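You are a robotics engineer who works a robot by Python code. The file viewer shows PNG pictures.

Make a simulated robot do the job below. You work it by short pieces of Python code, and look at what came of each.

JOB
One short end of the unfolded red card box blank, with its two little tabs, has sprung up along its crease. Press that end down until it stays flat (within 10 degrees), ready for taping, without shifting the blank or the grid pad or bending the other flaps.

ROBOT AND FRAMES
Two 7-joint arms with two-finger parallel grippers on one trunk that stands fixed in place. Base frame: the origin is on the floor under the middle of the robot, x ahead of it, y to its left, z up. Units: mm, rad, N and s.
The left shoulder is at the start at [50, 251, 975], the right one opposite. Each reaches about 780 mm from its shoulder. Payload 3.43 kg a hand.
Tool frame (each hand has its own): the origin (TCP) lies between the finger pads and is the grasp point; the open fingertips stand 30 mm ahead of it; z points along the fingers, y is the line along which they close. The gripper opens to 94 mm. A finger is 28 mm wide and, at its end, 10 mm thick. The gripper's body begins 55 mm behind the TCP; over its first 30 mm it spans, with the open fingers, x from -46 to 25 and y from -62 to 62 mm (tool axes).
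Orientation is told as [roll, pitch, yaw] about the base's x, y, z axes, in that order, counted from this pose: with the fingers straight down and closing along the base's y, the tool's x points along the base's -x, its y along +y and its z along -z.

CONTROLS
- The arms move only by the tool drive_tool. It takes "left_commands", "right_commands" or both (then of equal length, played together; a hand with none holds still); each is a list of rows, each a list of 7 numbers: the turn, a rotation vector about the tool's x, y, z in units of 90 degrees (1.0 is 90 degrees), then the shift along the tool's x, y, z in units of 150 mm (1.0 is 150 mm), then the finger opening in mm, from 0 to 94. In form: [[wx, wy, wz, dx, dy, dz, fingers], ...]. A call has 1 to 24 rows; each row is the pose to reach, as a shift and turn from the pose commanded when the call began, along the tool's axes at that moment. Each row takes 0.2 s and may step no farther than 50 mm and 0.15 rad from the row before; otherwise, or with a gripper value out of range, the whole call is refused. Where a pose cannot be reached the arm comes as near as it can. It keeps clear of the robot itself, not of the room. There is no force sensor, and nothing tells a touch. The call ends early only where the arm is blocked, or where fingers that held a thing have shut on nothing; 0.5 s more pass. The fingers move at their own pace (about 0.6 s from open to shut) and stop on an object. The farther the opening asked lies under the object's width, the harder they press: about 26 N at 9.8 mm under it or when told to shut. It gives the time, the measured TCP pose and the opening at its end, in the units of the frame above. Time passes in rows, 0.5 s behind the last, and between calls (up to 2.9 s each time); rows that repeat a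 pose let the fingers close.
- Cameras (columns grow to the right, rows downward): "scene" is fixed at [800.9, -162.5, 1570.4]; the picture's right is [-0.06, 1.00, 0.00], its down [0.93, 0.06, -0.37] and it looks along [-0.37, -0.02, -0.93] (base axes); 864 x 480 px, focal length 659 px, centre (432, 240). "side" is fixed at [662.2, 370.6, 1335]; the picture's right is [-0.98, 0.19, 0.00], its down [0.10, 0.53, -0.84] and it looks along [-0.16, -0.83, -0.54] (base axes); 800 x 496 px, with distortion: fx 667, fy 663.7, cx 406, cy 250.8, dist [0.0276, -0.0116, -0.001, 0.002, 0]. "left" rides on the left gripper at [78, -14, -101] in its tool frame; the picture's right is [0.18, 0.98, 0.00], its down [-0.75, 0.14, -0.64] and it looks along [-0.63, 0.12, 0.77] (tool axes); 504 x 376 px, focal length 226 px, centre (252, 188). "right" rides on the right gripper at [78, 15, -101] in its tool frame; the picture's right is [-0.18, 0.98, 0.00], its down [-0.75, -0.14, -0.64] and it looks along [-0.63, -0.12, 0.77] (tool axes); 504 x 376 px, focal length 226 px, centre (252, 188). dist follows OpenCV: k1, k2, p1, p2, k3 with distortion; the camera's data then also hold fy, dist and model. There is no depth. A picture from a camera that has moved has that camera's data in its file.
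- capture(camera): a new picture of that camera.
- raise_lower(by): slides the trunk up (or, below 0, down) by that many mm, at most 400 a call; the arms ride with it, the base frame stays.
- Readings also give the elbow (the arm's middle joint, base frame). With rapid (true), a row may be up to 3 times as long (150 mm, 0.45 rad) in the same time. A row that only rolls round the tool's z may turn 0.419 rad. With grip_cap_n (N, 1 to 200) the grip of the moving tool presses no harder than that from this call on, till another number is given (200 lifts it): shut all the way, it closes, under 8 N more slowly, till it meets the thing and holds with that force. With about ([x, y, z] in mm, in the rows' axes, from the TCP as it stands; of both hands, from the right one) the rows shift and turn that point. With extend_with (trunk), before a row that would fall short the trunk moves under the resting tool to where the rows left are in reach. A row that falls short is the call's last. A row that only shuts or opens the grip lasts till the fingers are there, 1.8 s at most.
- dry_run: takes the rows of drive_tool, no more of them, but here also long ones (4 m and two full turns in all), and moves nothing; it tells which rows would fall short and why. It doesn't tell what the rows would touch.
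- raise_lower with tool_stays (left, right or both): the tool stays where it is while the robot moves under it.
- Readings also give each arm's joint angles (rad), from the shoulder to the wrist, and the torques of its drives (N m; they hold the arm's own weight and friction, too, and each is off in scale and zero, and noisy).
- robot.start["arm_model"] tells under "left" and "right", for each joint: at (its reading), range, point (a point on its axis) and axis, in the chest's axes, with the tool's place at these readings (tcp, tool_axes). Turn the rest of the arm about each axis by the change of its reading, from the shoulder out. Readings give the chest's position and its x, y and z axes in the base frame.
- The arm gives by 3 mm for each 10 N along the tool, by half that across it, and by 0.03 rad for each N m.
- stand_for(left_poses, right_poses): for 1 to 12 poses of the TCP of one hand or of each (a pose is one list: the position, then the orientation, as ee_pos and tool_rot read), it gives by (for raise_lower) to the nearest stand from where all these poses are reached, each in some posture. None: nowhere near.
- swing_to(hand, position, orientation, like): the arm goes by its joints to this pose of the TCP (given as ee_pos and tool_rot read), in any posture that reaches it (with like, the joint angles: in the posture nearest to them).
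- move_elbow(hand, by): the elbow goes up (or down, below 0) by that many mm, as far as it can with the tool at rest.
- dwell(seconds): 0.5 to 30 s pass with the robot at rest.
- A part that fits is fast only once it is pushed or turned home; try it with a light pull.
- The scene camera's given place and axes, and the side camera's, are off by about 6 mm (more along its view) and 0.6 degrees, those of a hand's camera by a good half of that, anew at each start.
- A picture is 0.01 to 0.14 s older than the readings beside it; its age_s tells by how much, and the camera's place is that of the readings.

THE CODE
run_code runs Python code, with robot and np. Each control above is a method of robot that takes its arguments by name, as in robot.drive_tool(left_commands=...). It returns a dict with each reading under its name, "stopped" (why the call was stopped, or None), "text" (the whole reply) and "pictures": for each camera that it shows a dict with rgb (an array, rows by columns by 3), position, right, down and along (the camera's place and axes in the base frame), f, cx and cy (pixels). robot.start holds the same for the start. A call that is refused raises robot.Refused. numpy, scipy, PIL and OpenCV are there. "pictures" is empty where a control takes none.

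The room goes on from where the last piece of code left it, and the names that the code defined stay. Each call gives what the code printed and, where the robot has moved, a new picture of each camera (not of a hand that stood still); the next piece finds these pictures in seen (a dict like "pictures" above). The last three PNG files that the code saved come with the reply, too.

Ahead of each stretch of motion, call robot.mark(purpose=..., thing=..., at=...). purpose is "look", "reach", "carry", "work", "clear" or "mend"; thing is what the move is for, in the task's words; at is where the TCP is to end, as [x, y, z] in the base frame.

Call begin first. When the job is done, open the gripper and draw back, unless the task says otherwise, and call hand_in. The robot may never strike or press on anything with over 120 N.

Request:
begin()

```text
The code runs in /workdir/runs/start0.
time_s: 0.0
left_ee_pos: [464.9, -0.7, 997.6]
left_tool_rot: [-0.001, -0.001, 0.002]
left_gripper_width: 94.1
left_joint angles: [1.97, 0.009, -1.44, 1.037, -1.283, 1.88, -2.042]
left_joint torques: [10.44, 2.59, 5.13, -2.16, -0.19, 0.2, 0.19]
left_elbow: [323.1, 233.9, 1093.4]
right_ee_pos: [417.1, -372.0, 1029.6]
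right_tool_rot: [0.0, 0.001, 0.0]
right_gripper_width: 94.0
right_joint angles: [2.292, 0.99, -1.765, 1.491, -1.199, 2.011, -2.595]
right_joint torques: [8.63, -4.06, 4.05, -2.31, 0.04, -0.12, -0.05]
right_elbow: [190.3, -489.9, 1091.3]
trunk travel left (down, up): [-190.0, 241.0]
chest position: [-0.2, -0.4, 974.0]
chest axes: [[1.0, -0.0002, 0.0], [0.0002, 1.0, 0.0], [0.0, 0.0, 1.0]]
at 0 s; pictures: scene, right, left, side
```

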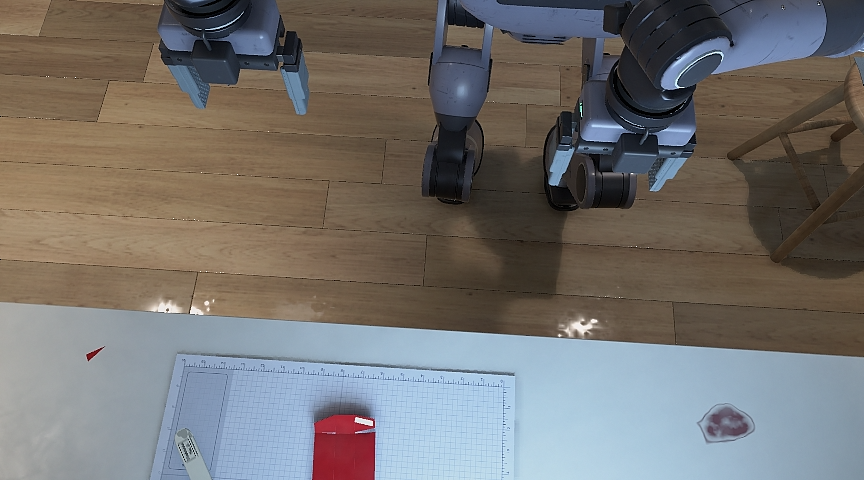

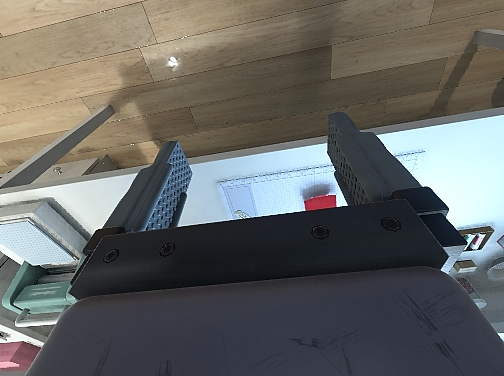

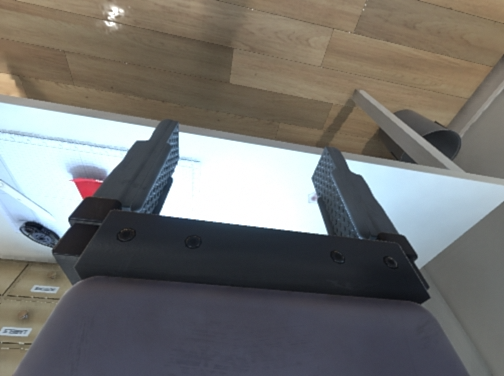

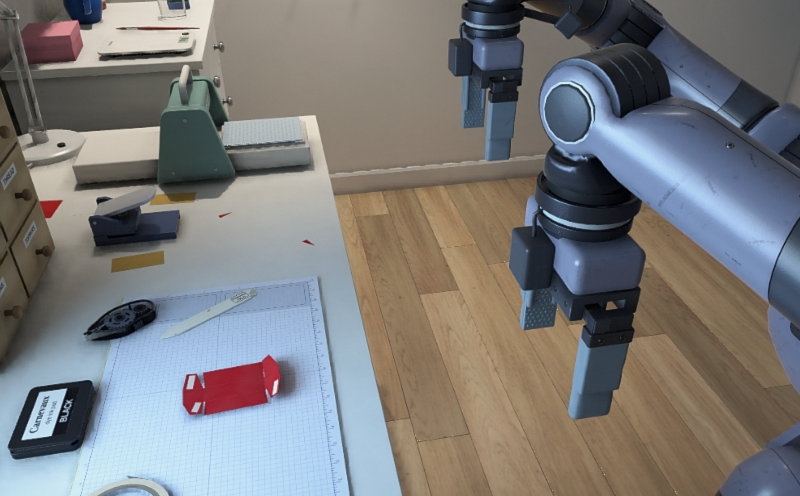

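```python
from PIL import Image
import cv2
S=robot.start
print(S.keys())
P=S['pictures']
for k,v in P.items():
    print(k,{a:b for a,b in v.items() if a!='rgb'})
def crop(p,box,s,name):
    im=Image.fromarray(p['rgb'] if isinstance(p,dict) else p).crop(box)
    im=im.resize((im.width*s,im.height*s),Image.BICUBIC); im.save(name)
crop(P['scene'],(290,390,410,480),9,'a.png')
crop(P['side'],(165,335,305,435),8,'b.png')
print(S['arm_model'])
```

```text
dict_keys(['stopped', 'text', 'time_s', 'left_ee_pos', 'left_tool_rot', 'left_gripper_width', 'left_joint angles', 'left_joint torques', 'left_elbow', 'right_ee_pos', 'right_tool_rot', 'right_gripper_width', 'right_joint angles', 'right_joint torques', 'right_elbow', 'trunk travel left (down, up)', 'chest position', 'chest axes', 'pictures', 'arm_model'])
scene {'position': array([ 800.9, -162.5, 1570.4]), 'right': array([-0.0614,  0.9981,  0.    ]), 'down': array([ 0.9276,  0.057 , -0.3691]), 'along': array([-0.3684, -0.0227, -0.9294]), 'f': 659.4, 'cx': 432.0, 'cy': 240.0, 'age_s': 0.07}
right {'position': array([ 340.9, -358.1, 1131.1]), 'right': array([1.843e-01, 9.829e-01, 6.000e-04]), 'down': array([ 0.7531, -0.1416,  0.6425]), 'along': array([ 0.6315, -0.118 , -0.7663]), 'f': 226.0, 'cx': 252.0, 'cy': 188.0, 'age_s': 0.016}
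left {'position': array([ 385. ,  -14.8, 1097.9]), 'right': array([-0.1858,  0.9826, -0.0024]), 'down': array([0.7524, 0.1439, 0.6427]), 'along': array([ 0.6319,  0.1176, -0.7661]), 'f': 226.0, 'cx': 252.0, 'cy': 188.0, 'age_s': 0.019}
side {'position': array([ 662.2,  370.6, 1335. ]), 'right': array([-0.9827,  0.1851,  0.    ]), 'down': array([ 0.0991,  0.5262, -0.8445]), 'along': array([-0.1563, -0.8299, -0.5355]), 'f': 667.0, 'cx': 406.0, 'cy': 250.8, 'fy': 663.7, 'dist': array([ 0.0276, -0.0116, -0.001 ,  0.002 ,  0.    ]), 'model': 'radial', 'age_s': 0.104}
{'left': {'at': [1.96995, 0.00942, -1.43955, 1.03603, -1.28247, 1.88024, -2.04186], 'range': [[-1.15192, 2.96706], [-0.40143, 2.56563], [-2.56563, 2.56563], [0.03491, 2.51327], [-2.86234, 2.86234], [-2.00713, 2.00713], [-3.00197, 3.00197]], 'point': [[50.0, 186.7, 0.0], [50.0, 251.1, 0.0], [132.3, 252.0, 34.7], [323.4, 234.1, 118.1], [379.6, 166.2, 151.6], [464.4, 0.1, 211.4], [464.4, 0.1, 156.4]], 'axis': [[0.0, -1.0, 0.0], [-0.3886, 0.0, 0.9214], [-0.9214, -0.0094, -0.3886], [0.3864, -0.1308, -0.913], [-0.4332, 0.8482, -0.3049], [0.8905, 0.4549, 0.0004], [-0.0005, 0.0001, 1.0]], 'slides': [False, False, False, False, False, False, False], 'tcp': [464.5, 0.1, 21.4], 'tool_axes': [[-1.0, -0.0013, -0.0005], [-0.0013, 1.0, -0.0001], [0.0005, -0.0001, -1.0]]}, 'right': {'at': [2.29197, 0.98908, -1.76418, 1.48964, -1.19834, 2.00992, -2.59548], 'range': [[-1.15192, 2.96706], [-0.40143, 2.56563], [-2.56563, 2.56563], [0.03491, 2.51327], [-2.86234, 2.86234], [-2.00713, 2.00713], [-3.00197, 3.00197]], 'point': [[50.0, -186.7, 0.0], [50.0, -251.1, 0.0], [86.8, -325.7, 32.4], [187.7, -489.0, 115.9], [266.0, -463.3, 161.7], [417.5, -371.3, 244.9], [417.5, -371.3, 189.9]], 'axis': [[0.0, -1.0, 0.0], [0.6603, 0.0, -0.751], [0.4126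, -0.8355, 0.3628], [-0.5274, 0.1056, 0.843], [0.7737, 0.4697, 0.4251], [-0.519, 0.8548, 0.0], [0.0, 0.0, -1.0]], 'slides': [False, False, False, False, False, False, False], 'tcp': [417.5, -371.3, 54.9], 'tool_axes': [[-1.0, 0.0005, 0.0], [0.0005, 1.0, 0.0], [0.0, 0.0, -1.0]]}}
at 0 s; pictures: a.png, b.png
```

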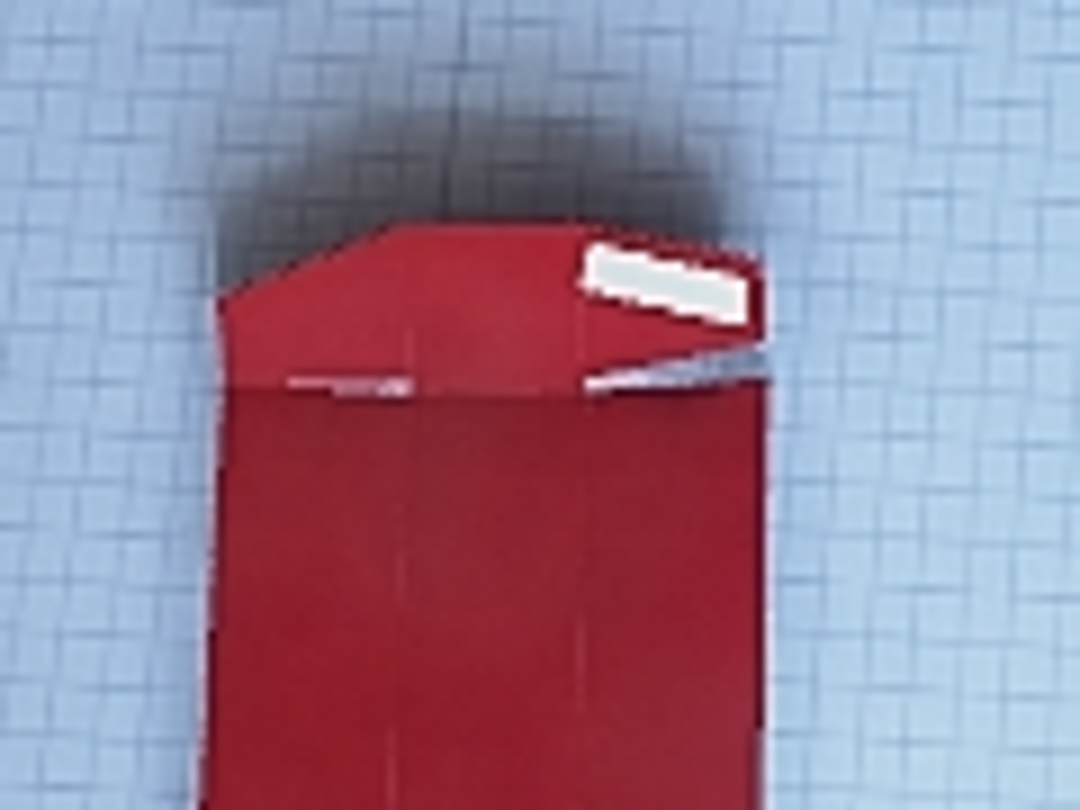

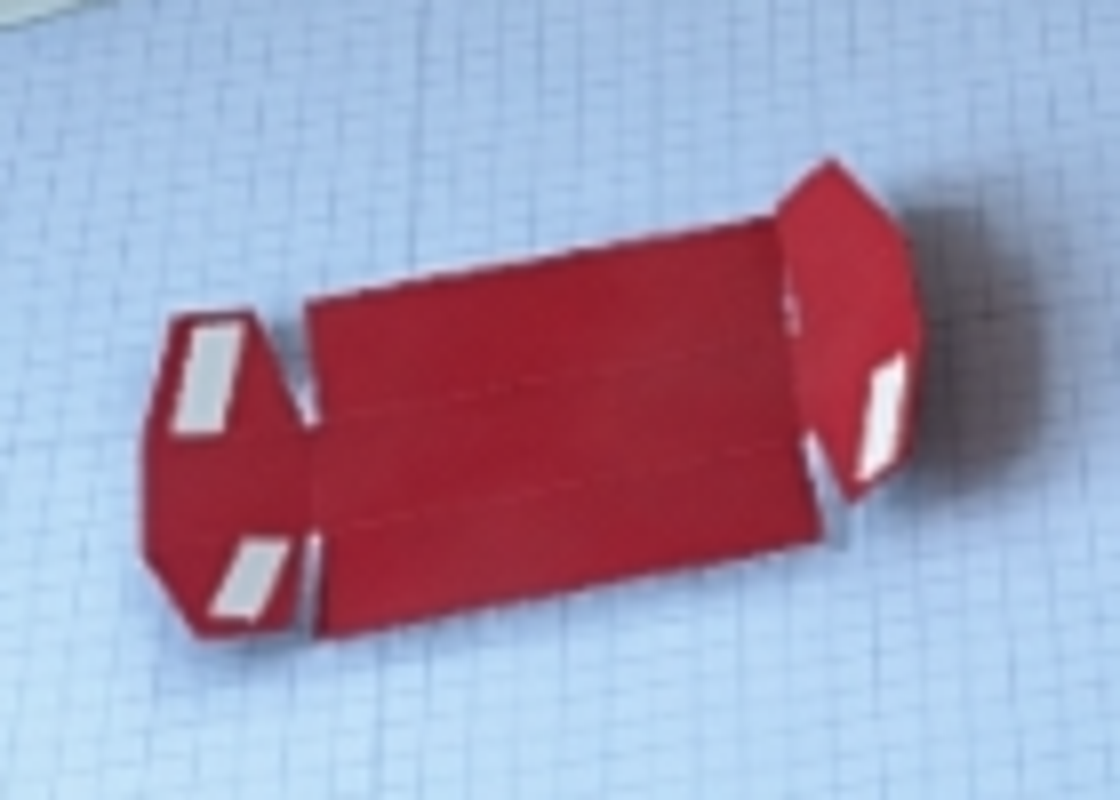

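```python
def ray(p,u,v):
    if 'dist' in p:
        K=np.array([[p['f'],0,p['cx']],[0,p['fy'],p['cy']],[0,0,1]])
        x,y=cv2.undistortPoints(np.array([[[u,v]]],float),K,np.array(p['dist'],float))[0,0]
    else:
        x=(u-p['cx'])/p['f']; y=(v-p['cy'])/p['f']
    d=x*np.array(p['right'])+y*np.array(p['down'])+np.array(p['along'])
    return np.array(p['position'],float),d/np.linalg.norm(d)
def tri(rays):
    A=np.zeros((3,3));b=np.zeros(3)
    for o,d in rays:
        M=np.eye(3)-np.outer(d,d);A+=M;b+=M@o
    X=np.linalg.solve(A,b)
    return X,[np.linalg.norm(np.cross(X-o,d)) for o,d in rays]
def onz(p,u,v,z):
    o,d=ray(p,u,v);return o+d*(z-o[2])/d[2]
def proj(p,X):
    X=np.array(X,float)-p['position']
    x,y,z=X@p['right'],X@p['down'],X@p['along']
    x/=z;y/=z
    if 'dist' in p:
        k1,k2,p1,p2,k3=p['dist'];r2=x*x+y*y
        m=1+k1*r2+k2*r2*r2
        x,y=x*m+2*p1*x*y+p2*(r2+2*x*x),y*m+p1*(r2+2*y*y)+2*p2*x*y
        return np.array([x*p['f']+p['cx'],y*p['fy']+p['cy']])
    return np.array([x*p['f']+p['cx'],y*p['f']+p['cy']])
sc=lambda u,v:(290+u/9-.5,390+v/9-.5)
sd=lambda u,v:(165+u/8-.5,335+v/8-.5)
C={'h+':((585,392),(803,437)),'h-':((413,392),(790,335)),'c+':((770,380),(824,540)),'t+':((582,223),(922,335)),'t-':((400,224),(908,238)),
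'tab+u':((765,263),(910,462)),'tab+l':((765,343),(850,503)),'tab-u':((218,300),(830,157))}
for k,(a,b) in C.items():
    X,e=tri([ray(P['scene'],*sc(*a)),ray(P['side'],*sd(*b))]);print(k,X.round(1),np.round(e,1))
# pad corner, scrap
for a,b in [((177,353),(317,277)),((104,346),(303,240)),((87,360),(314,245))]:
    X,e=tri([ray(P['scene'],*a),ray(P['side'],*b)]);print(X.round(1),np.round(e,1))
crop(P['side'],(0,230,420,496),3,'a.png')
crop(P['right'],(200,130,440,230),5,'b.png')
crop(P['left'],(0,110,240,260),5,'c.png')
```

```text
h+ [ 725.8 -261.7  741.7] [3.5 3.5]
h- [ 727.5 -284.7  742.4] [3.4 3.4]
c+ [ 722.8 -236.9  743.3] [3.6 3.6]
t+ [ 705.8 -262.3  759.1] [3.5 3.5]
t- [ 707.3 -286.7  757.8] [3.5 3.5]
tab+u [ 708.8 -237.8  756. ] [3.8 3.8]
tab+l [ 718.5 -237.5  749.6] [3.8 3.8]
tab-u [ 718.9 -309.7  757. ] [3. 3.]
[ 643.1 -495.7  743. ] [3. 3.]
[ 651.6 -575.8  766.9] [4.1 4.1]
[ 647.8 -618.9  724.2] [10.8 10.8]
at 0 s; pictures: a.png, b.png, c.png
```

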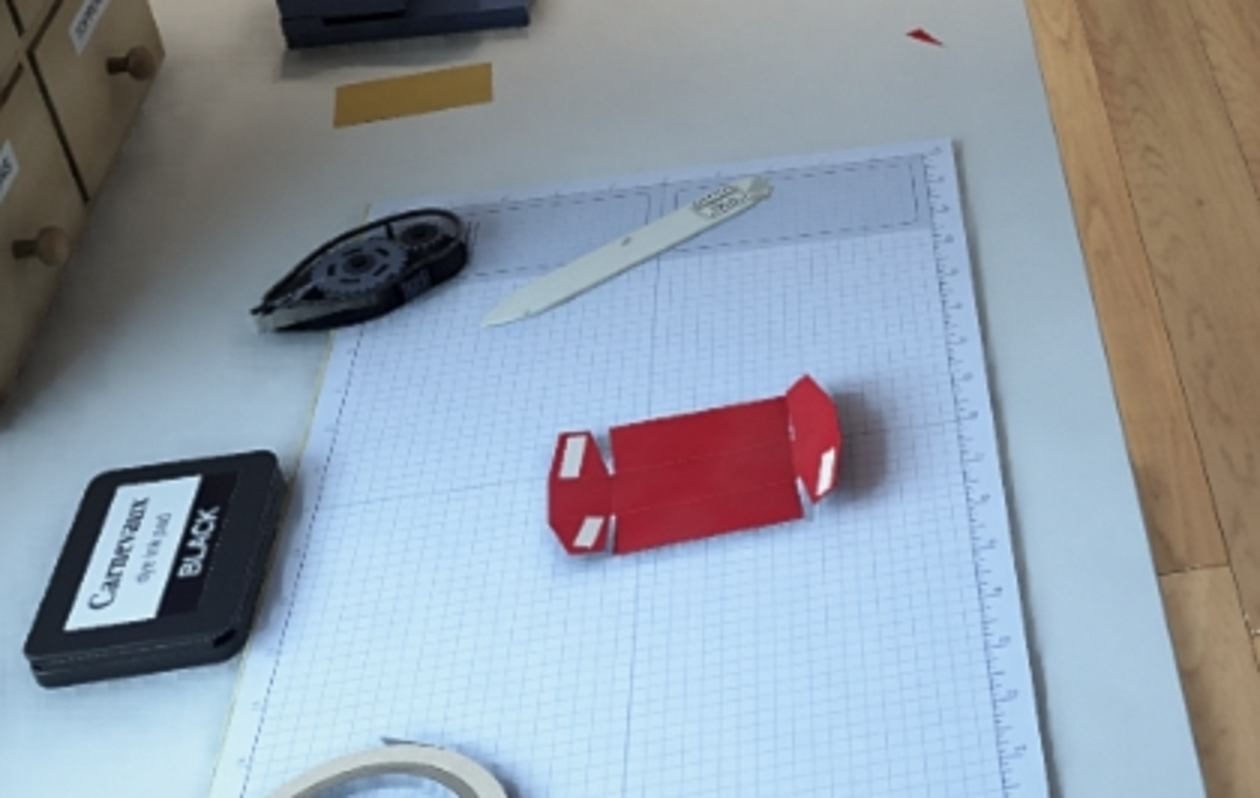

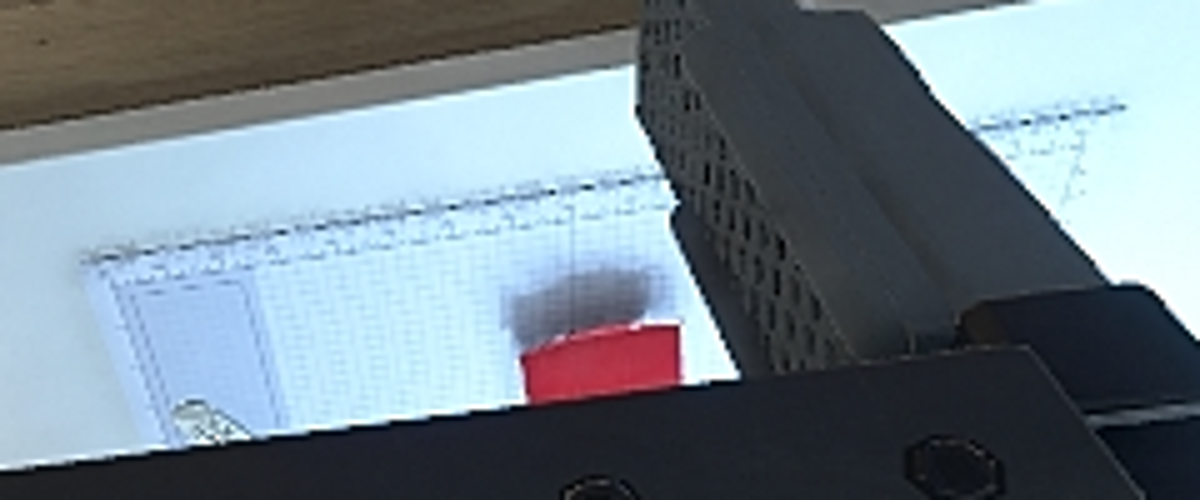

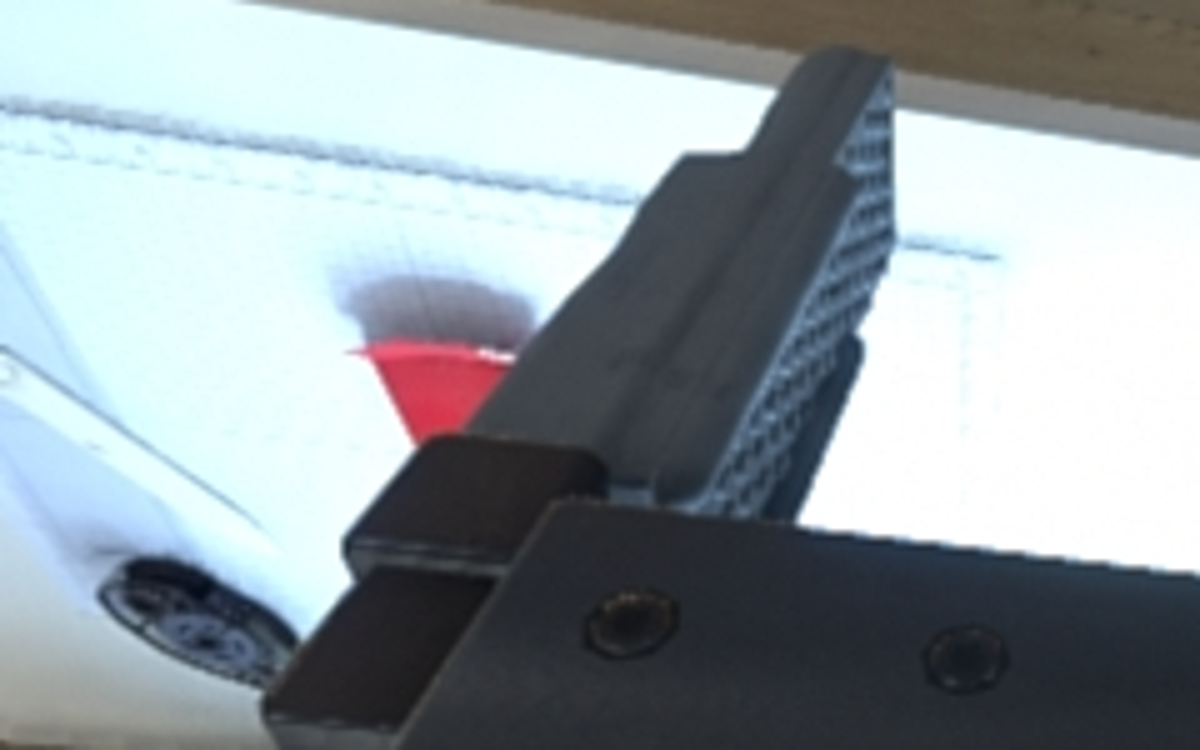

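```python
from scipy.spatial.transform import Rotation as Ro
R0=np.diag([-1.,1,-1])
def Rof(rpy): return Ro.from_euler('xyz',rpy).as_matrix()@R0
def rpyof(R): return Ro.from_matrix(R@R0).as_euler('xyz')
for k,uv in {'far c-':(305,302),'far c+':(317,642),'far h-':(316,425),'far h+':(320,533),'far t-':(146,437),'far t+':(142,553),'near c+':(824,540),'near c-':(778,213),'h+':(803,437),'h-':(790,335)}.items():
    print(k,onz(P['side'],*sd(*uv),742).round(1))
for uv in [(177,353),(515,374),(0,301),(863,356)]:
    print(uv,onz(P['scene'],*uv,742).round(1))
crop(P['side'],(490,210,670,430),5,'a.png')
crop(P['side'],(430,20,550,170),7,'b.png')
crop(P['scene'],(140,0,330,130),7,'c.png')
```

```text
far c- [ 800.8 -308.5  742. ]
far c+ [ 793.9 -232.2  742. ]
far h- [ 797.1 -279.4  742. ]
far h+ [ 795.  -255.2  742. ]
far t- [ 823.  -281.6  742. ]
far t+ [ 821.2 -256.   742. ]
near c+ [ 719.4 -239.4  742. ]
near c- [ 726. -316.  742.]
h+ [ 722.4 -262.5  742. ]
h- [ 724.2 -286.2  742. ]
(177, 353) [ 645.9 -495.4  742. ]
(515, 374) [646.2 -68.1 742. ]
(0, 301) [ 592.5 -739.7  742. ]
(863, 356) [596.5 370.5 742. ]
at 0 s; pictures: a.png, b.png, c.png
```

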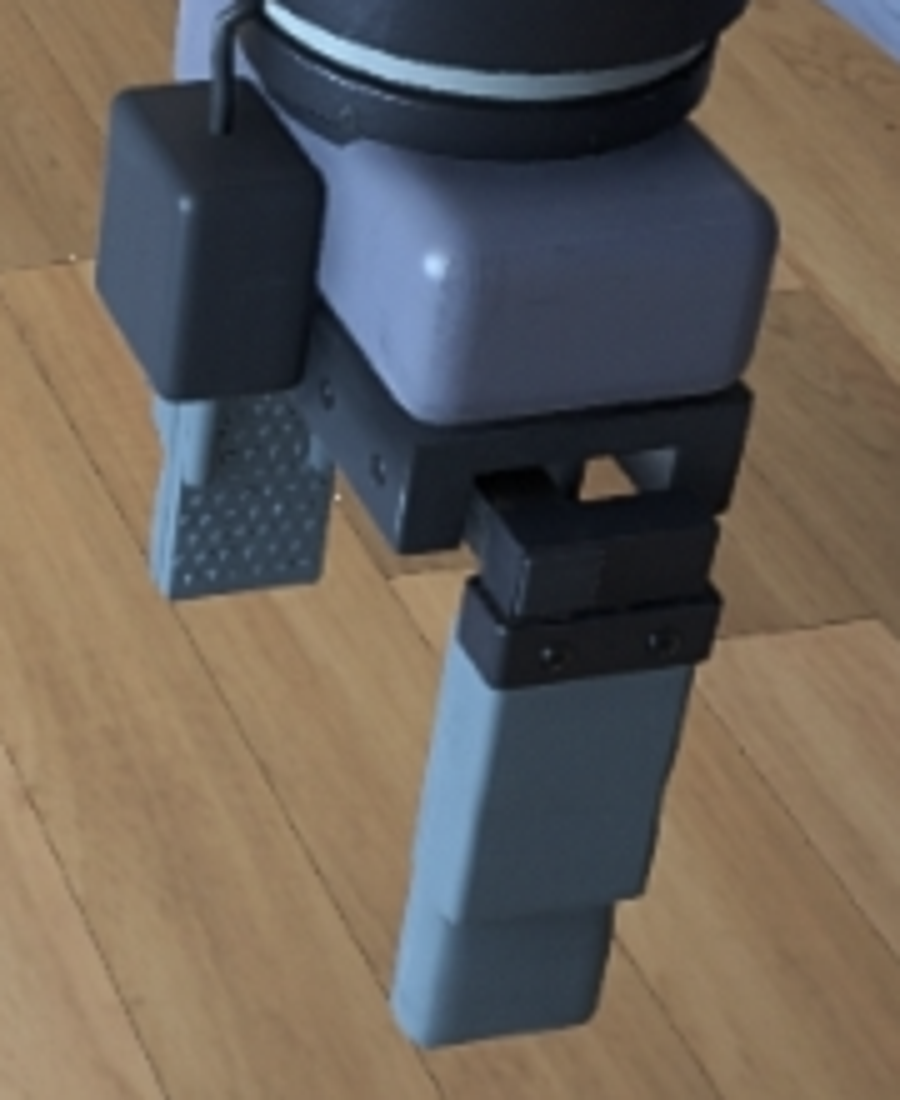

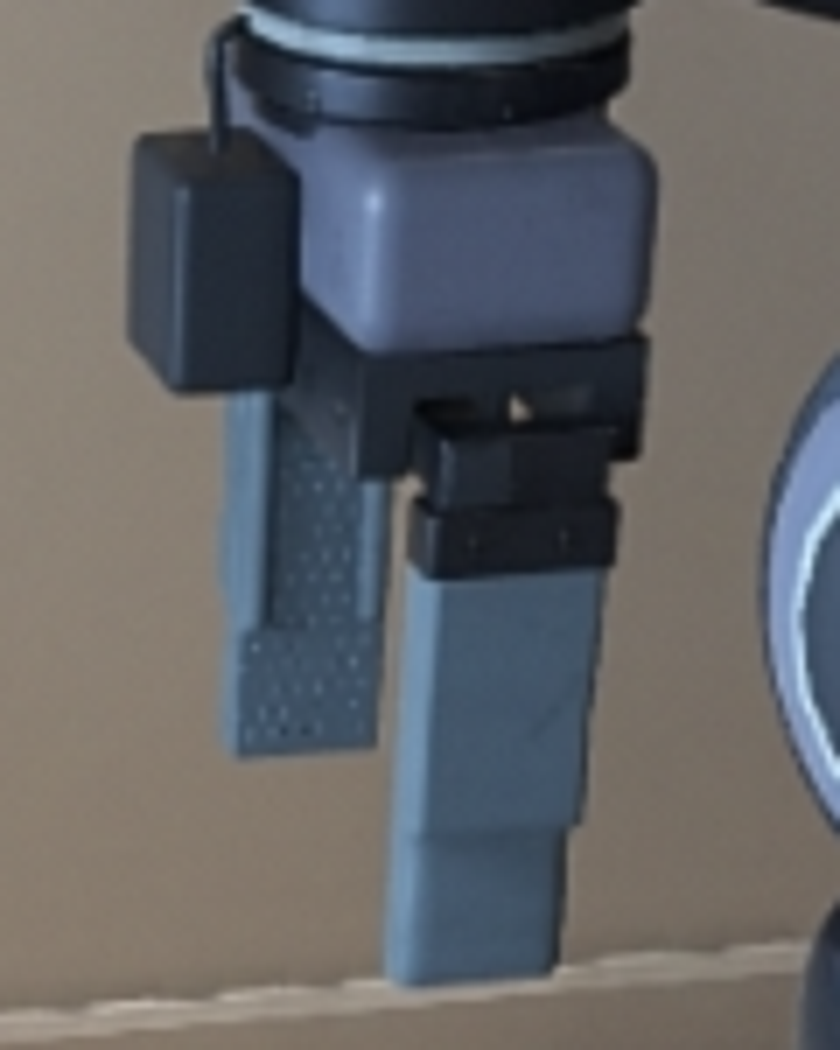

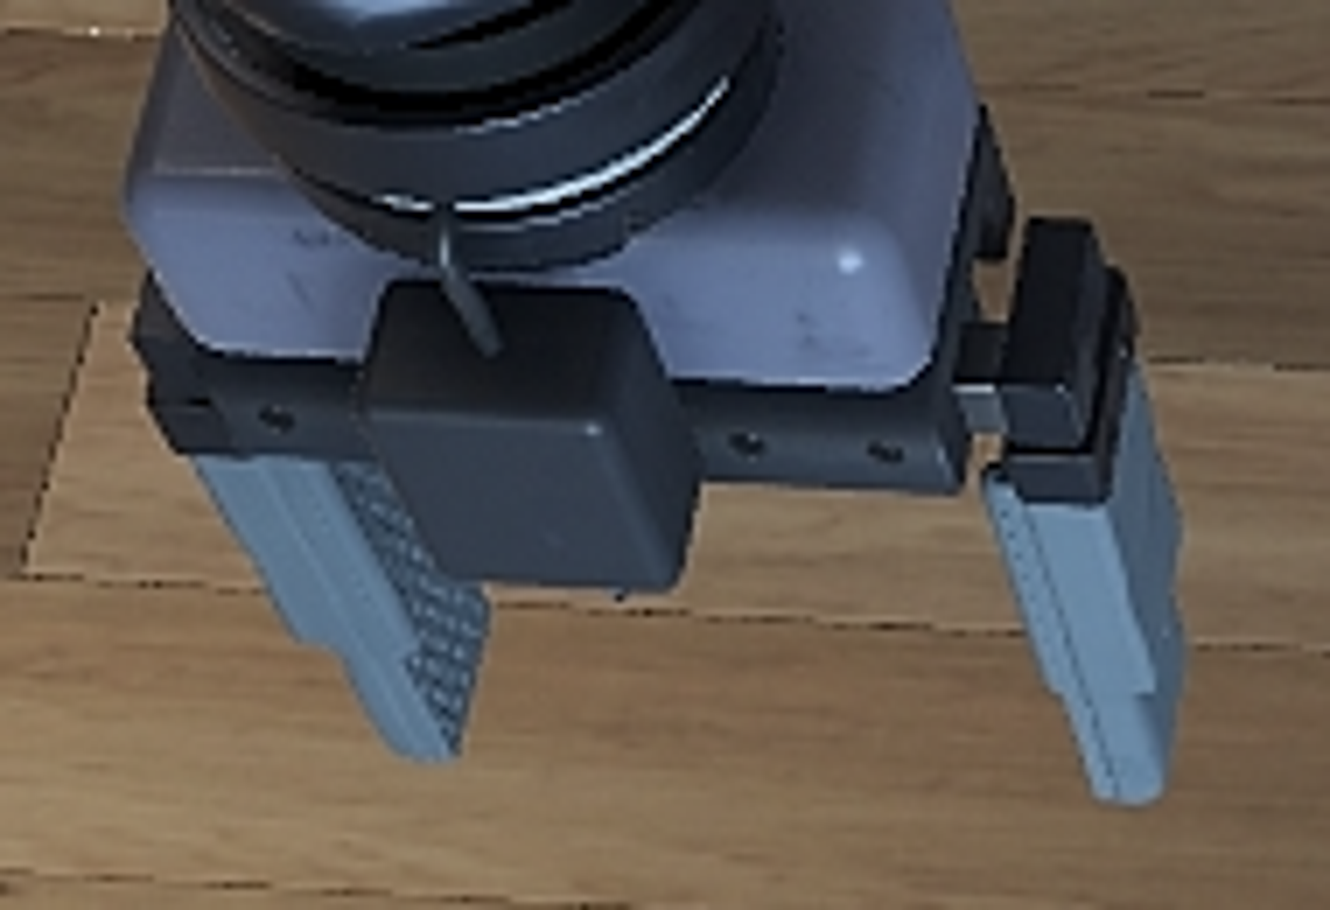

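```python
def tipcorners(r,h,w=12):
    R=Rof(r[h+'_tool_rot']);p=np.array(r[h+'_ee_pos']);g=r[h+'_gripper_width']/2
    return {(sx,sy,o):p+R@np.array([sx*w,sy*(g+o),30]) for sx in(-1,1) for sy in(-1,1) for o in (0,10)}
from PIL import ImageDraw
def over(p,box,s,pts,name=None,col=(255,255,0)):
    im=Image.fromarray(p['rgb']).crop(box); im=im.resize((im.width*s,im.height*s),Image.BICUBIC)
    d=ImageDraw.Draw(im)
    for X in pts:
        u,v=proj(p,X);u=(u+.5-box[0])*s;v=(v+.5-box[1])*s
        d.ellipse([u-2,v-2,u+2,v+2],fill=col)
    if name: im.save(name)
    return im
pts=list(tipcorners(S,'left').values())+list(tipcorners(S,'right').values())
over(P['side'],(440,100,660,440),4,pts,'a.png')
over(P['scene'],(160,70,700,210),3,pts,'b.png')
over(P['right'],(130,90,400,230),5,pts[8:],'c.png')
def Rlean(az,tilt,roll=0):
    return Ro.from_euler('z',az,degrees=True).as_matrix()@Ro.from_euler('y',-tilt,degrees=True).as_matrix()@R0@Ro.from_euler('z',roll,degrees=True).as_matrix()
edge=np.array([12,0,30.])
for az in (4,-30,-40,-50,34,44):
    out=[]
    for tilt in (28,32,36,40,44,48,52):
        R=Rlean(az,tilt);c=np.array([712 if az==4 else 722,-274,740.])
        r=robot.stand_for(right_poses=[list(c-R@edge)+list(rpyof(R))])
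        out.append((tilt,r.get('by')))
    print(az,out)
print(r['text'])
```

```text
4 [(28, None), (32, None), (36, 0.0), (40, 0.0), (44, 0.0), (48, -100.0), (52, -100.0)]
-30 [(28, None), (32, None), (36, None), (40, None), (44, 0.0), (48, -100.0), (52, -100.0)]
-40 [(28, None), (32, None), (36, None), (40, None), (44, None), (48, None), (52, -100.0)]
-50 [(28, None), (32, None), (36, None), (40, None), (44, None), (48, None), (52, None)]
34 [(28, None), (32, None), (36, None), (40, None), (44, None), (48, -100.0), (52, -100.0)]
44 [(28, None), (32, None), (36, None), (40, None), (44, None), (48, None), (52, None)]
by: None
at 0 s; pictures: scene, side, a.png, b.png, c.png
```

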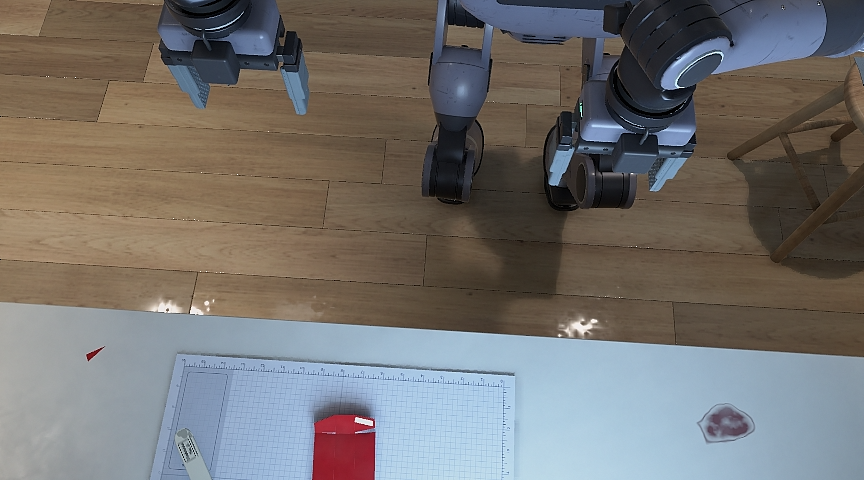

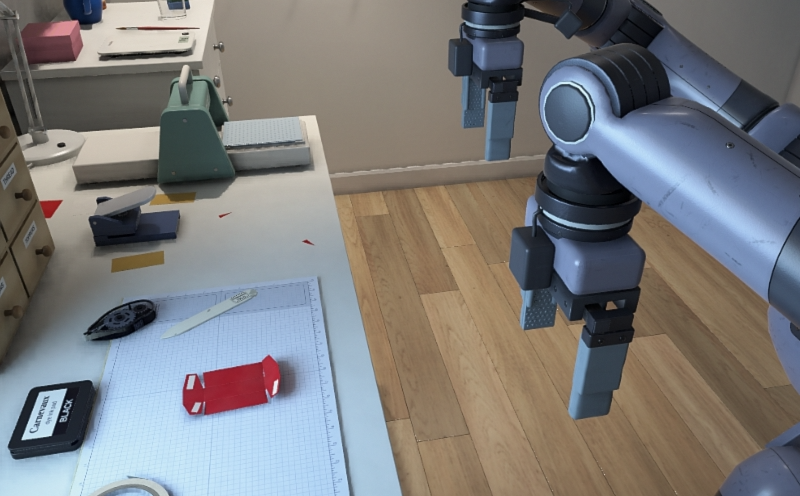

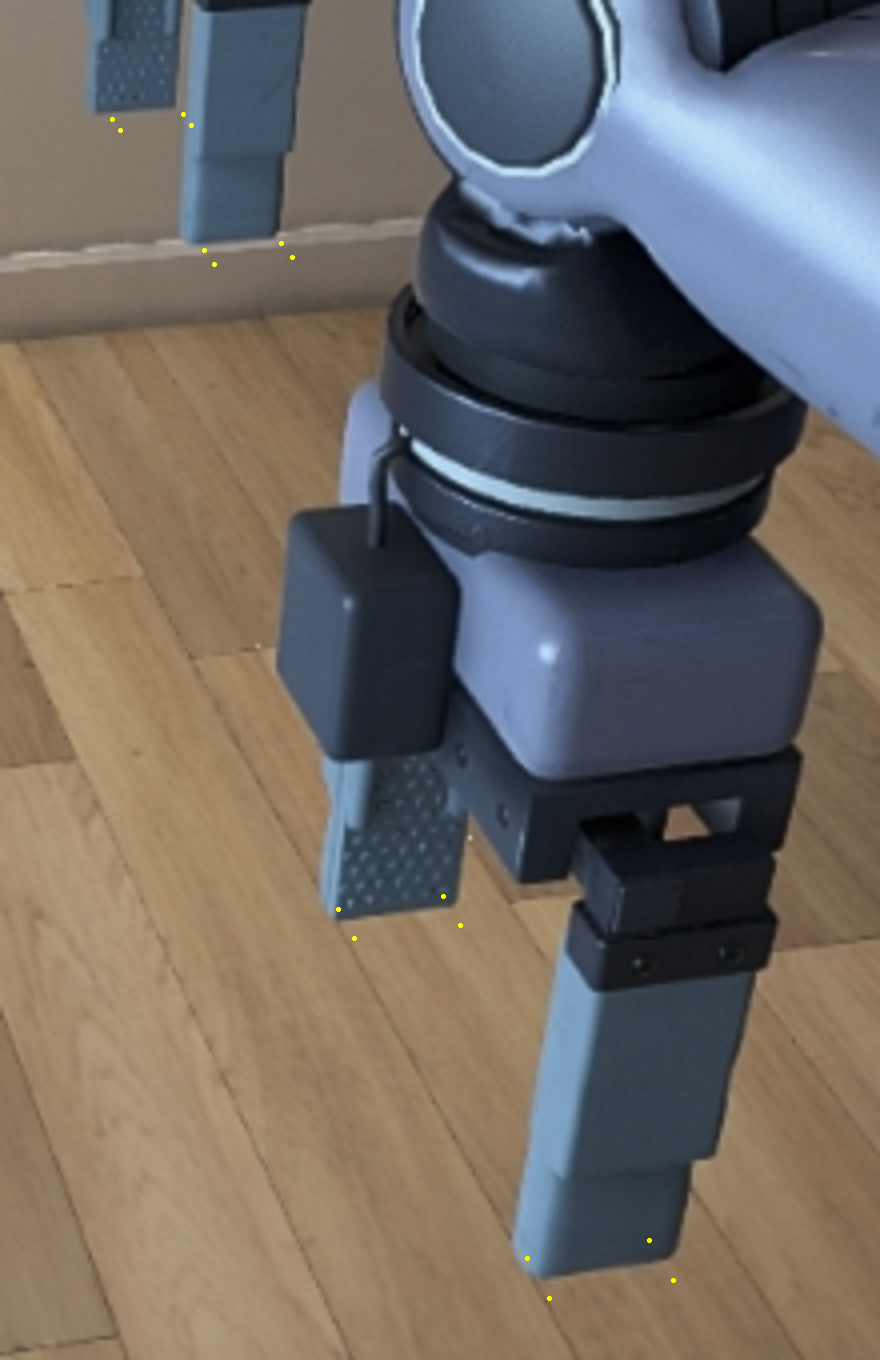

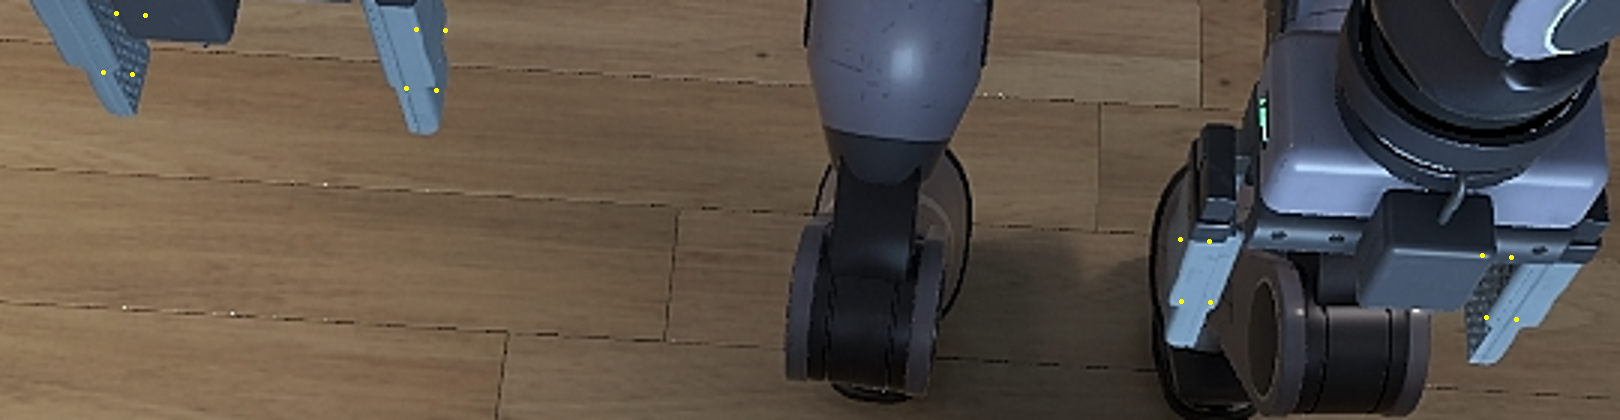

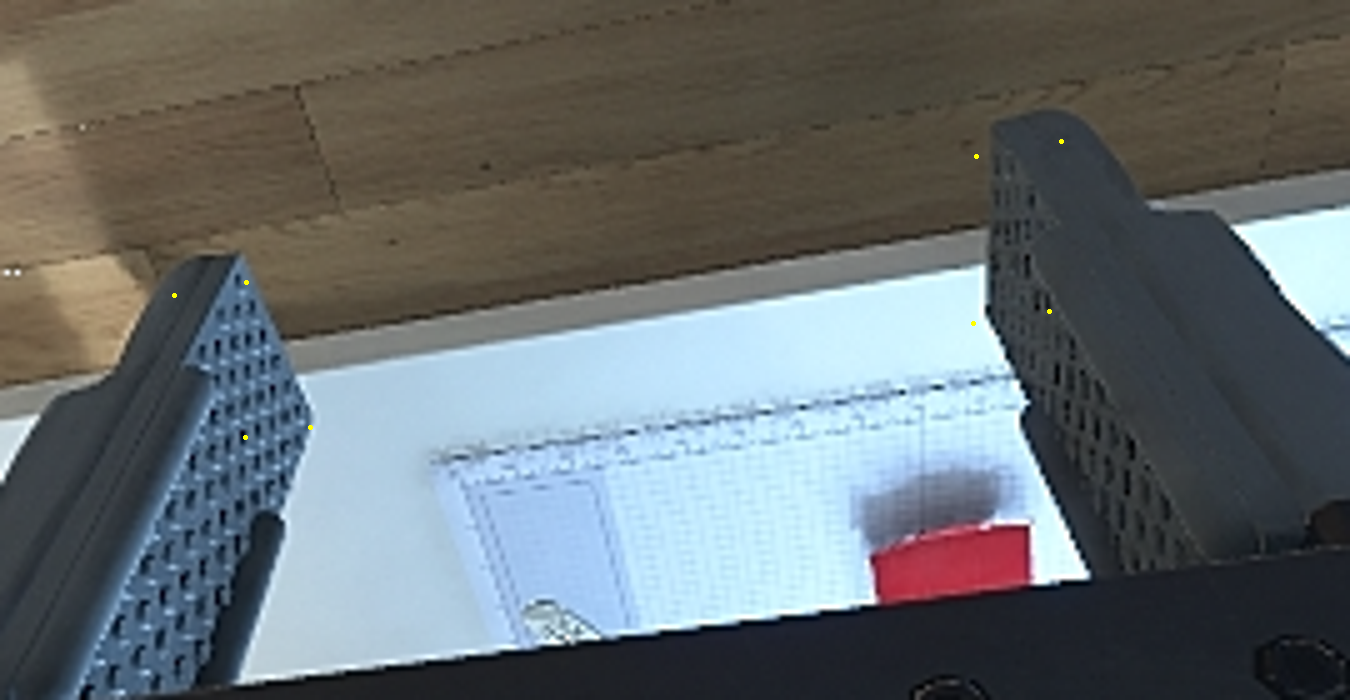

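```python
def mosaic(items,name,h=12,s=12,cols=4):
    n=len(items);W=2*h*s
    M=Image.new('RGB',(cols*(W+6),((n+cols-1)//cols)*(W+6)),(255,255,255))
    for i,(p,uv,lab) in enumerate(items):
        u0,v0=int(round(uv[0]))-h,int(round(uv[1]))-h
        im=Image.fromarray(p['rgb']).crop((u0,v0,u0+2*h,v0+2*h)).resize((W,W),Image.BICUBIC)
        d=ImageDraw.Draw(im);u=(uv[0]+.5-u0)*s;v=(uv[1]+.5-v0)*s
        d.ellipse([u-2,v-2,u+2,v+2],fill=(0,255,0));d.text((3,3),lab+' %.1f %.1f'%tuple(uv),fill=(255,255,0),stroke_width=1,stroke_fill=(0,0,0))
        M.paste(im,((i%cols)*(W+6),(i//cols)*(W+6)))
    M.save(name)
def cv(o,s,u,v): return (o[0]+u/s-.5,o[1]+v/s-.5)
# finger obs: cam, hand, sx, sy, uv
FO=[('scene','right',-1,-1,cv((140,0),7,455,757)),('scene','right',1,-1,cv((140,0),7,490,605)),('scene','right',-1,1,cv((140,0),7,1095,799)),
('scene','left',-1,-1,cv((160,70),3,1193,348)),('scene','left',-1,1,cv((160,70),3,1469,362)),
('side','left',-1,-1,cv((490,210),5,172,601)),('side','left',1,-1,cv((490,210),5,320,583)),
('side','right',-1,-1,cv((430,20),7,238,757)),('side','right',1,-1,cv((430,20),7,378,748)),
('right','right',1,-1,cv((130,90),5,241,254)),('right','right',-1,-1,cv((130,90),5,315,418)),('right','right',1,1,cv((130,90),5,992,124)),('right','right',-1,1,cv((130,90),5,987,312)),
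('left','left',1,-1,cv((0,110),5,890,57)),('left','left',-1,-1,cv((0,110),5,895,243)),('left','left',1,1,(326,146)),('left','left',-1,1,(311,179))]
mosaic([(P[c],uv,f'{c} {h} {sx} {sy}') for c,h,sx,sy,uv in FO],'a.png',cols=5,s=11)
LO=[('scene','pad-',(177,353)),('side','pad-',cv((0,230),3,950,139)),('right','pad-',cv((200,130),5,85,263)),('scene','pad+',(515,374)),('right','pad+',cv((200,130),5,1127,107)),('left','pad+',cv((0,110),5,998,260)),
('left','tab-u',cv((0,110),5,346,351)),('right','tab+u',cv((200,130),5,680,323)),('right','tab-u',cv((200,130),5,520,355))]
mosaic([(P[c],uv,f'{c} {k}') for c,k,uv in LO],'b.png',cols=5,s=11)
```

```text
at 0 s; pictures: a.png, b.png
```

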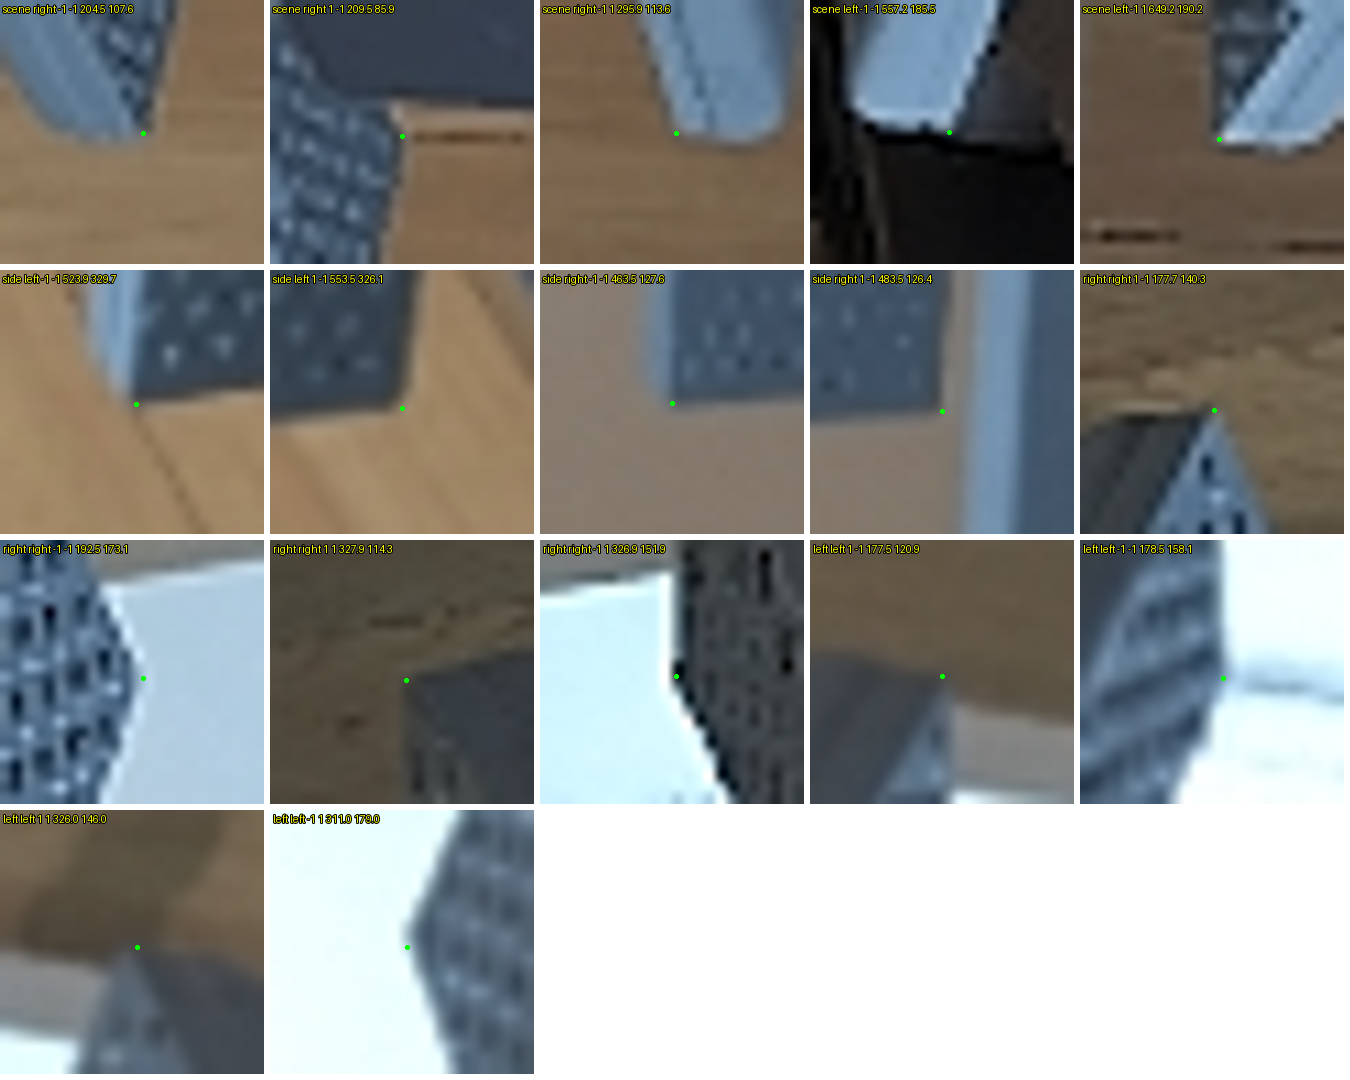

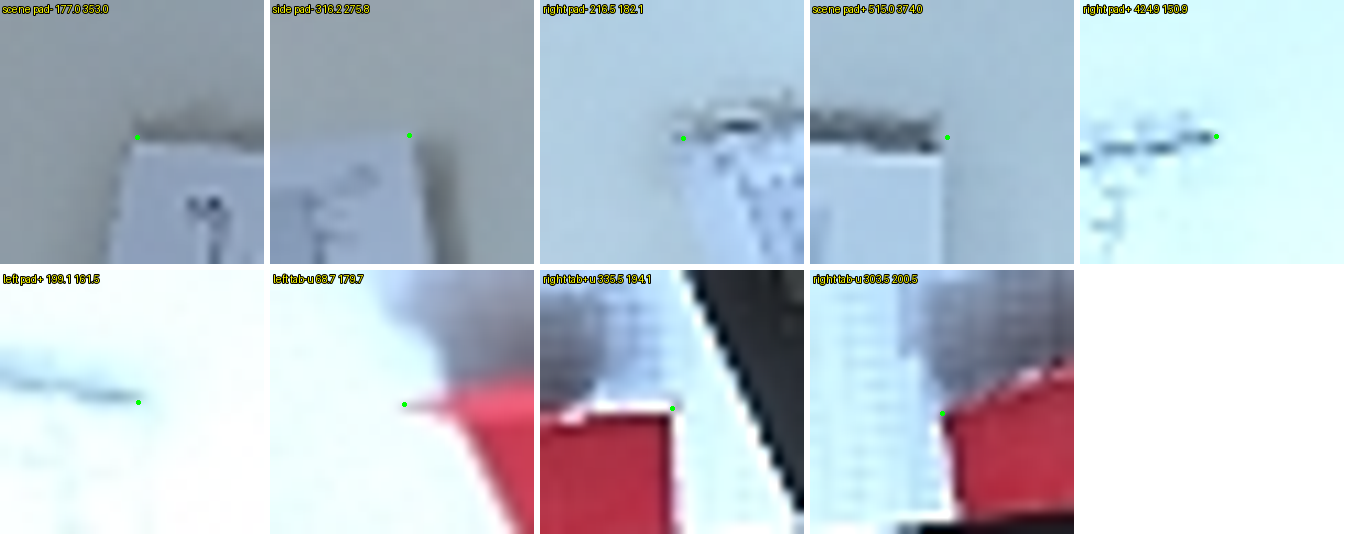

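```python
from scipy.optimize import least_squares
FO[-2]=('left','left',1,1,(325.3,145.8));FO[-1]=('left','left',-1,1,(311,178))
FOBS=[(c,P[c],S,h,sx,sy,uv) for c,h,sx,sy,uv in FO]
LOBS=[('scene',P['scene'],'pad-',(176.6,353.3),.5),('side',P['side'],'pad-',(316.4,275.8),.5),('right',P['right'],'pad-',(215.7,182.3),.7),('scene',P['scene'],'pad+',(514.4,375.4),.5),('right',P['right'],'pad+',(424.9,151.3),.8),('left',P['left'],'pad+',(199.3,161.7),.8),
('left',P['left'],'tab-u',(68.7,179.7),.8),('right',P['right'],'tab+u',(335.5,194.3),1),('right',P['right'],'tab-u',(303.5,200.5),.8)]
for k,(a,b) in C.items():
    LOBS+= [('scene',P['scene'],k,sc(*a),.6),('side',P['side'],k,sd(*b),.6)]
cams=['scene','side','right','left']
def corr(p,d):
    q=dict(p);B=np.array([p['right'],p['down'],p['along']]).T
    q['position']=p['position']+B@d[:3];B2=B@Ro.from_rotvec(np.radians(d[3:])).as_matrix()
    q['right'],q['down'],q['along']=B2.T;return q
def BA():
    names=sorted({o[2] for o in LOBS})
    X0=[tri([ray(p,*uv) for c,p,k,uv,s in LOBS if k==n])[0] for n in names]
    x0=np.r_[np.zeros(24),13.5,30,np.ravel(X0)]
    def res(x):
        D=dict(zip(cams,x[:24].reshape(4,6)));w,L=x[24:26];X=dict(zip(names,x[26:].reshape(-1,3)));r=[]
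        for c in cams:
            f=1 if c in('scene','side') else .55
            r+=list(D[c]/(f*np.array([4.5,4.5,8,.45,.45,.45])))
        r+=[(w-13.5)/1,(L-30)/.7]
        for c,p,st,h,sx,sy,uv in FOBS:
            Y=np.array(st[h+'_ee_pos'])+Rof(st[h+'_tool_rot'])@np.array([sx*w,sy*st[h+'_gripper_width']/2,L])
            r+=list((proj(corr(p,D[c]),Y)-uv)/.8)
        for c,p,k,uv,s in LOBS: r+=list((proj(corr(p,D[c]),X[k])-uv)/s)
        zs=np.array([X['pad-'][2],X['pad+'][2],X['h+'][2]-.7,X['h-'][2]-.7]);r+=list((zs-zs.mean())/.4)
        return np.array(r)
    s=least_squares(res,x0);cov=np.linalg.inv(s.jac.T@s.jac);sig=np.sqrt(np.diag(cov))
    D=dict(zip(cams,s.x[:24].reshape(4,6)));X=dict(zip(names,s.x[26:].reshape(-1,3)))
    print('cost',2*s.cost,len(s.fun)-len(s.x),'w,L',s.x[24:26])
    for c in cams: print(c,D[c].round(2))
    for n,sg in zip(names,sig[26:].reshape(-1,3)): print(n,X[n].round(1),sg.round(1))
    return D,X,s
D,X,s=BA()
sdc=corr(P['side'],D['side']);z=(X['h+'][2]+X['h-'][2])/2
for k,uv in {'far c-':(305,302),'far c+':(317,642),'far h-':(316,425),'far h+':(320,533),'far t-':(146,437),'far t+':(142,553),'near c+':(824,540),'near c-':(778,213),'h+':(803,437),'h-':(790,335)}.items():
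    print(k,onz(sdc,*sd(*uv),z).round(1))
```

```text
cost 31.546660201686628 58 w,L [13.35920229 30.16682907]
scene [-0.08 -4.32 -9.11  0.64  0.24 -0.28]
side [ 0.42  1.33  3.35 -0.19  0.3   0.58]
right [-1.32  1.67  2.47 -0.14  0.18 -0.05]
left [-0.37  2.12  2.21  0.01  0.24  0.19]
c+ [ 715.6 -233.1  745.5] [1.1 1.1 2.2]
h+ [ 718.5 -258.3  743. ] [1.1 1.  1.9]
h- [ 720.1 -281.7  743.1] [1.1 1.  1.9]
pad+ [635.1 -64.3 742.4] [1.1 0.8 1.9]
pad- [ 635.2 -495.8  742.2] [1.  1.4 1.9]
t+ [ 698.4 -259.1  760.1] [1.1 1.1 2.1]
t- [ 699.9 -283.8  758.3] [1.1 1.1 2.2]
tab+l [ 711.2 -233.8  751.5] [1.1 1.  2.1]
tab+u [ 701.7 -234.6  757.4] [1.1 1.  2. ]
tab-u [ 711.5 -307.2  757. ] [1.1 1.  1.9]
far c- [ 795.9 -305.3  743.1]
far c+ [ 789.9 -229.7  743.1]
far h- [ 792.6 -276.4  743.1]
far h+ [ 790.7 -252.5  743.1]
far t- [ 818.2 -279.   743.1]
far t+ [ 816.8 -253.6  743.1]
near c+ [ 715.8 -235.5  743.1]
near c- [ 721.6 -311.4  743.1]
h+ [ 718.5 -258.4  743.1]
h- [ 720.1 -281.9  743.1]
at 0 s; pictures: none, as the robot has not moved
```

```python
cmd=[np.array(S['right_ee_pos'],float),R0.copy()]
def rows_for(poses,g):
    p0,Rc=cmd;gs=np.broadcast_to(g,len(poses))
    return [list(map(float,np.r_[Ro.from_matrix(Rc.T@R).as_rotvec()/(np.pi/2),Rc.T@(p-p0)/150,gg])) for (p,R),gg in zip(poses,gs)]
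def show(r):
    for k in ('stopped','time_s','right_ee_pos','right_tool_rot','right_gripper_width','right_joint angles','right_joint torques','right_elbow','chest position'): print(k,r.get(k))
    print('cmd',cmd[0].round(1),rpyof(cmd[1]).round(3))
def go(poses,g):
    r=robot.drive_tool(right_commands=rows_for(poses,g))
    cmd[0],cmd[1]=poses[-1][0].copy(),poses[-1][1].copy();show(r);return r
edge=np.array([13.4,0,30.1])
H=(X['h+']+X['h-'])/2;ba=np.radians(4.4);ex=np.array([np.cos(ba),np.sin(ba),0]);ey=np.array([-np.sin(ba),np.cos(ba),0]);ez=np.array([0,0,1.])
def reach_path(R,p1,n=16):
    p0,Ra=cmd;rv=Ro.from_matrix(Ra.T@R).as_rotvec();out=[]
    c1=p0+np.array([110,40,-45]);c2=p1+np.array([-25,0,75])
    for i in range(1,n+1):
        t=i/n;s=t*t*(3-2*t)
        p=(1-s)**3*p0+3*s*(1-s)**2*c1+3*s*s*(1-s)*c2+s**3*p1
        tr=min(1,t/.85);sr=tr*tr*(3-2*tr)
        out.append((p,Ra@Ro.from_rotvec(rv*sr).as_matrix()))
    return out
for az,t in[(-36,47),(-33,46),(-40,48)]:
    R=Rlean(az,t);ph=H+28*ez-R@edge
    ps=reach_path(R,ph)+[(H-2*ex-R@edge,R),(H+6*ex-8*ez-R@edge,R)]
    r=robot.dry_run(right_commands=rows_for(ps,12));print(az,t,ph.round(1),r['text'])
```

```text
-36 47 [ 708.9 -262.4  801.4] every row is in reach
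-33 46 [ 709.  -263.3  801.6] every row is in reach
-40 48 [ 709.  -261.4  801.2] every row is in reach
at 0 s; pictures: scene, side
```

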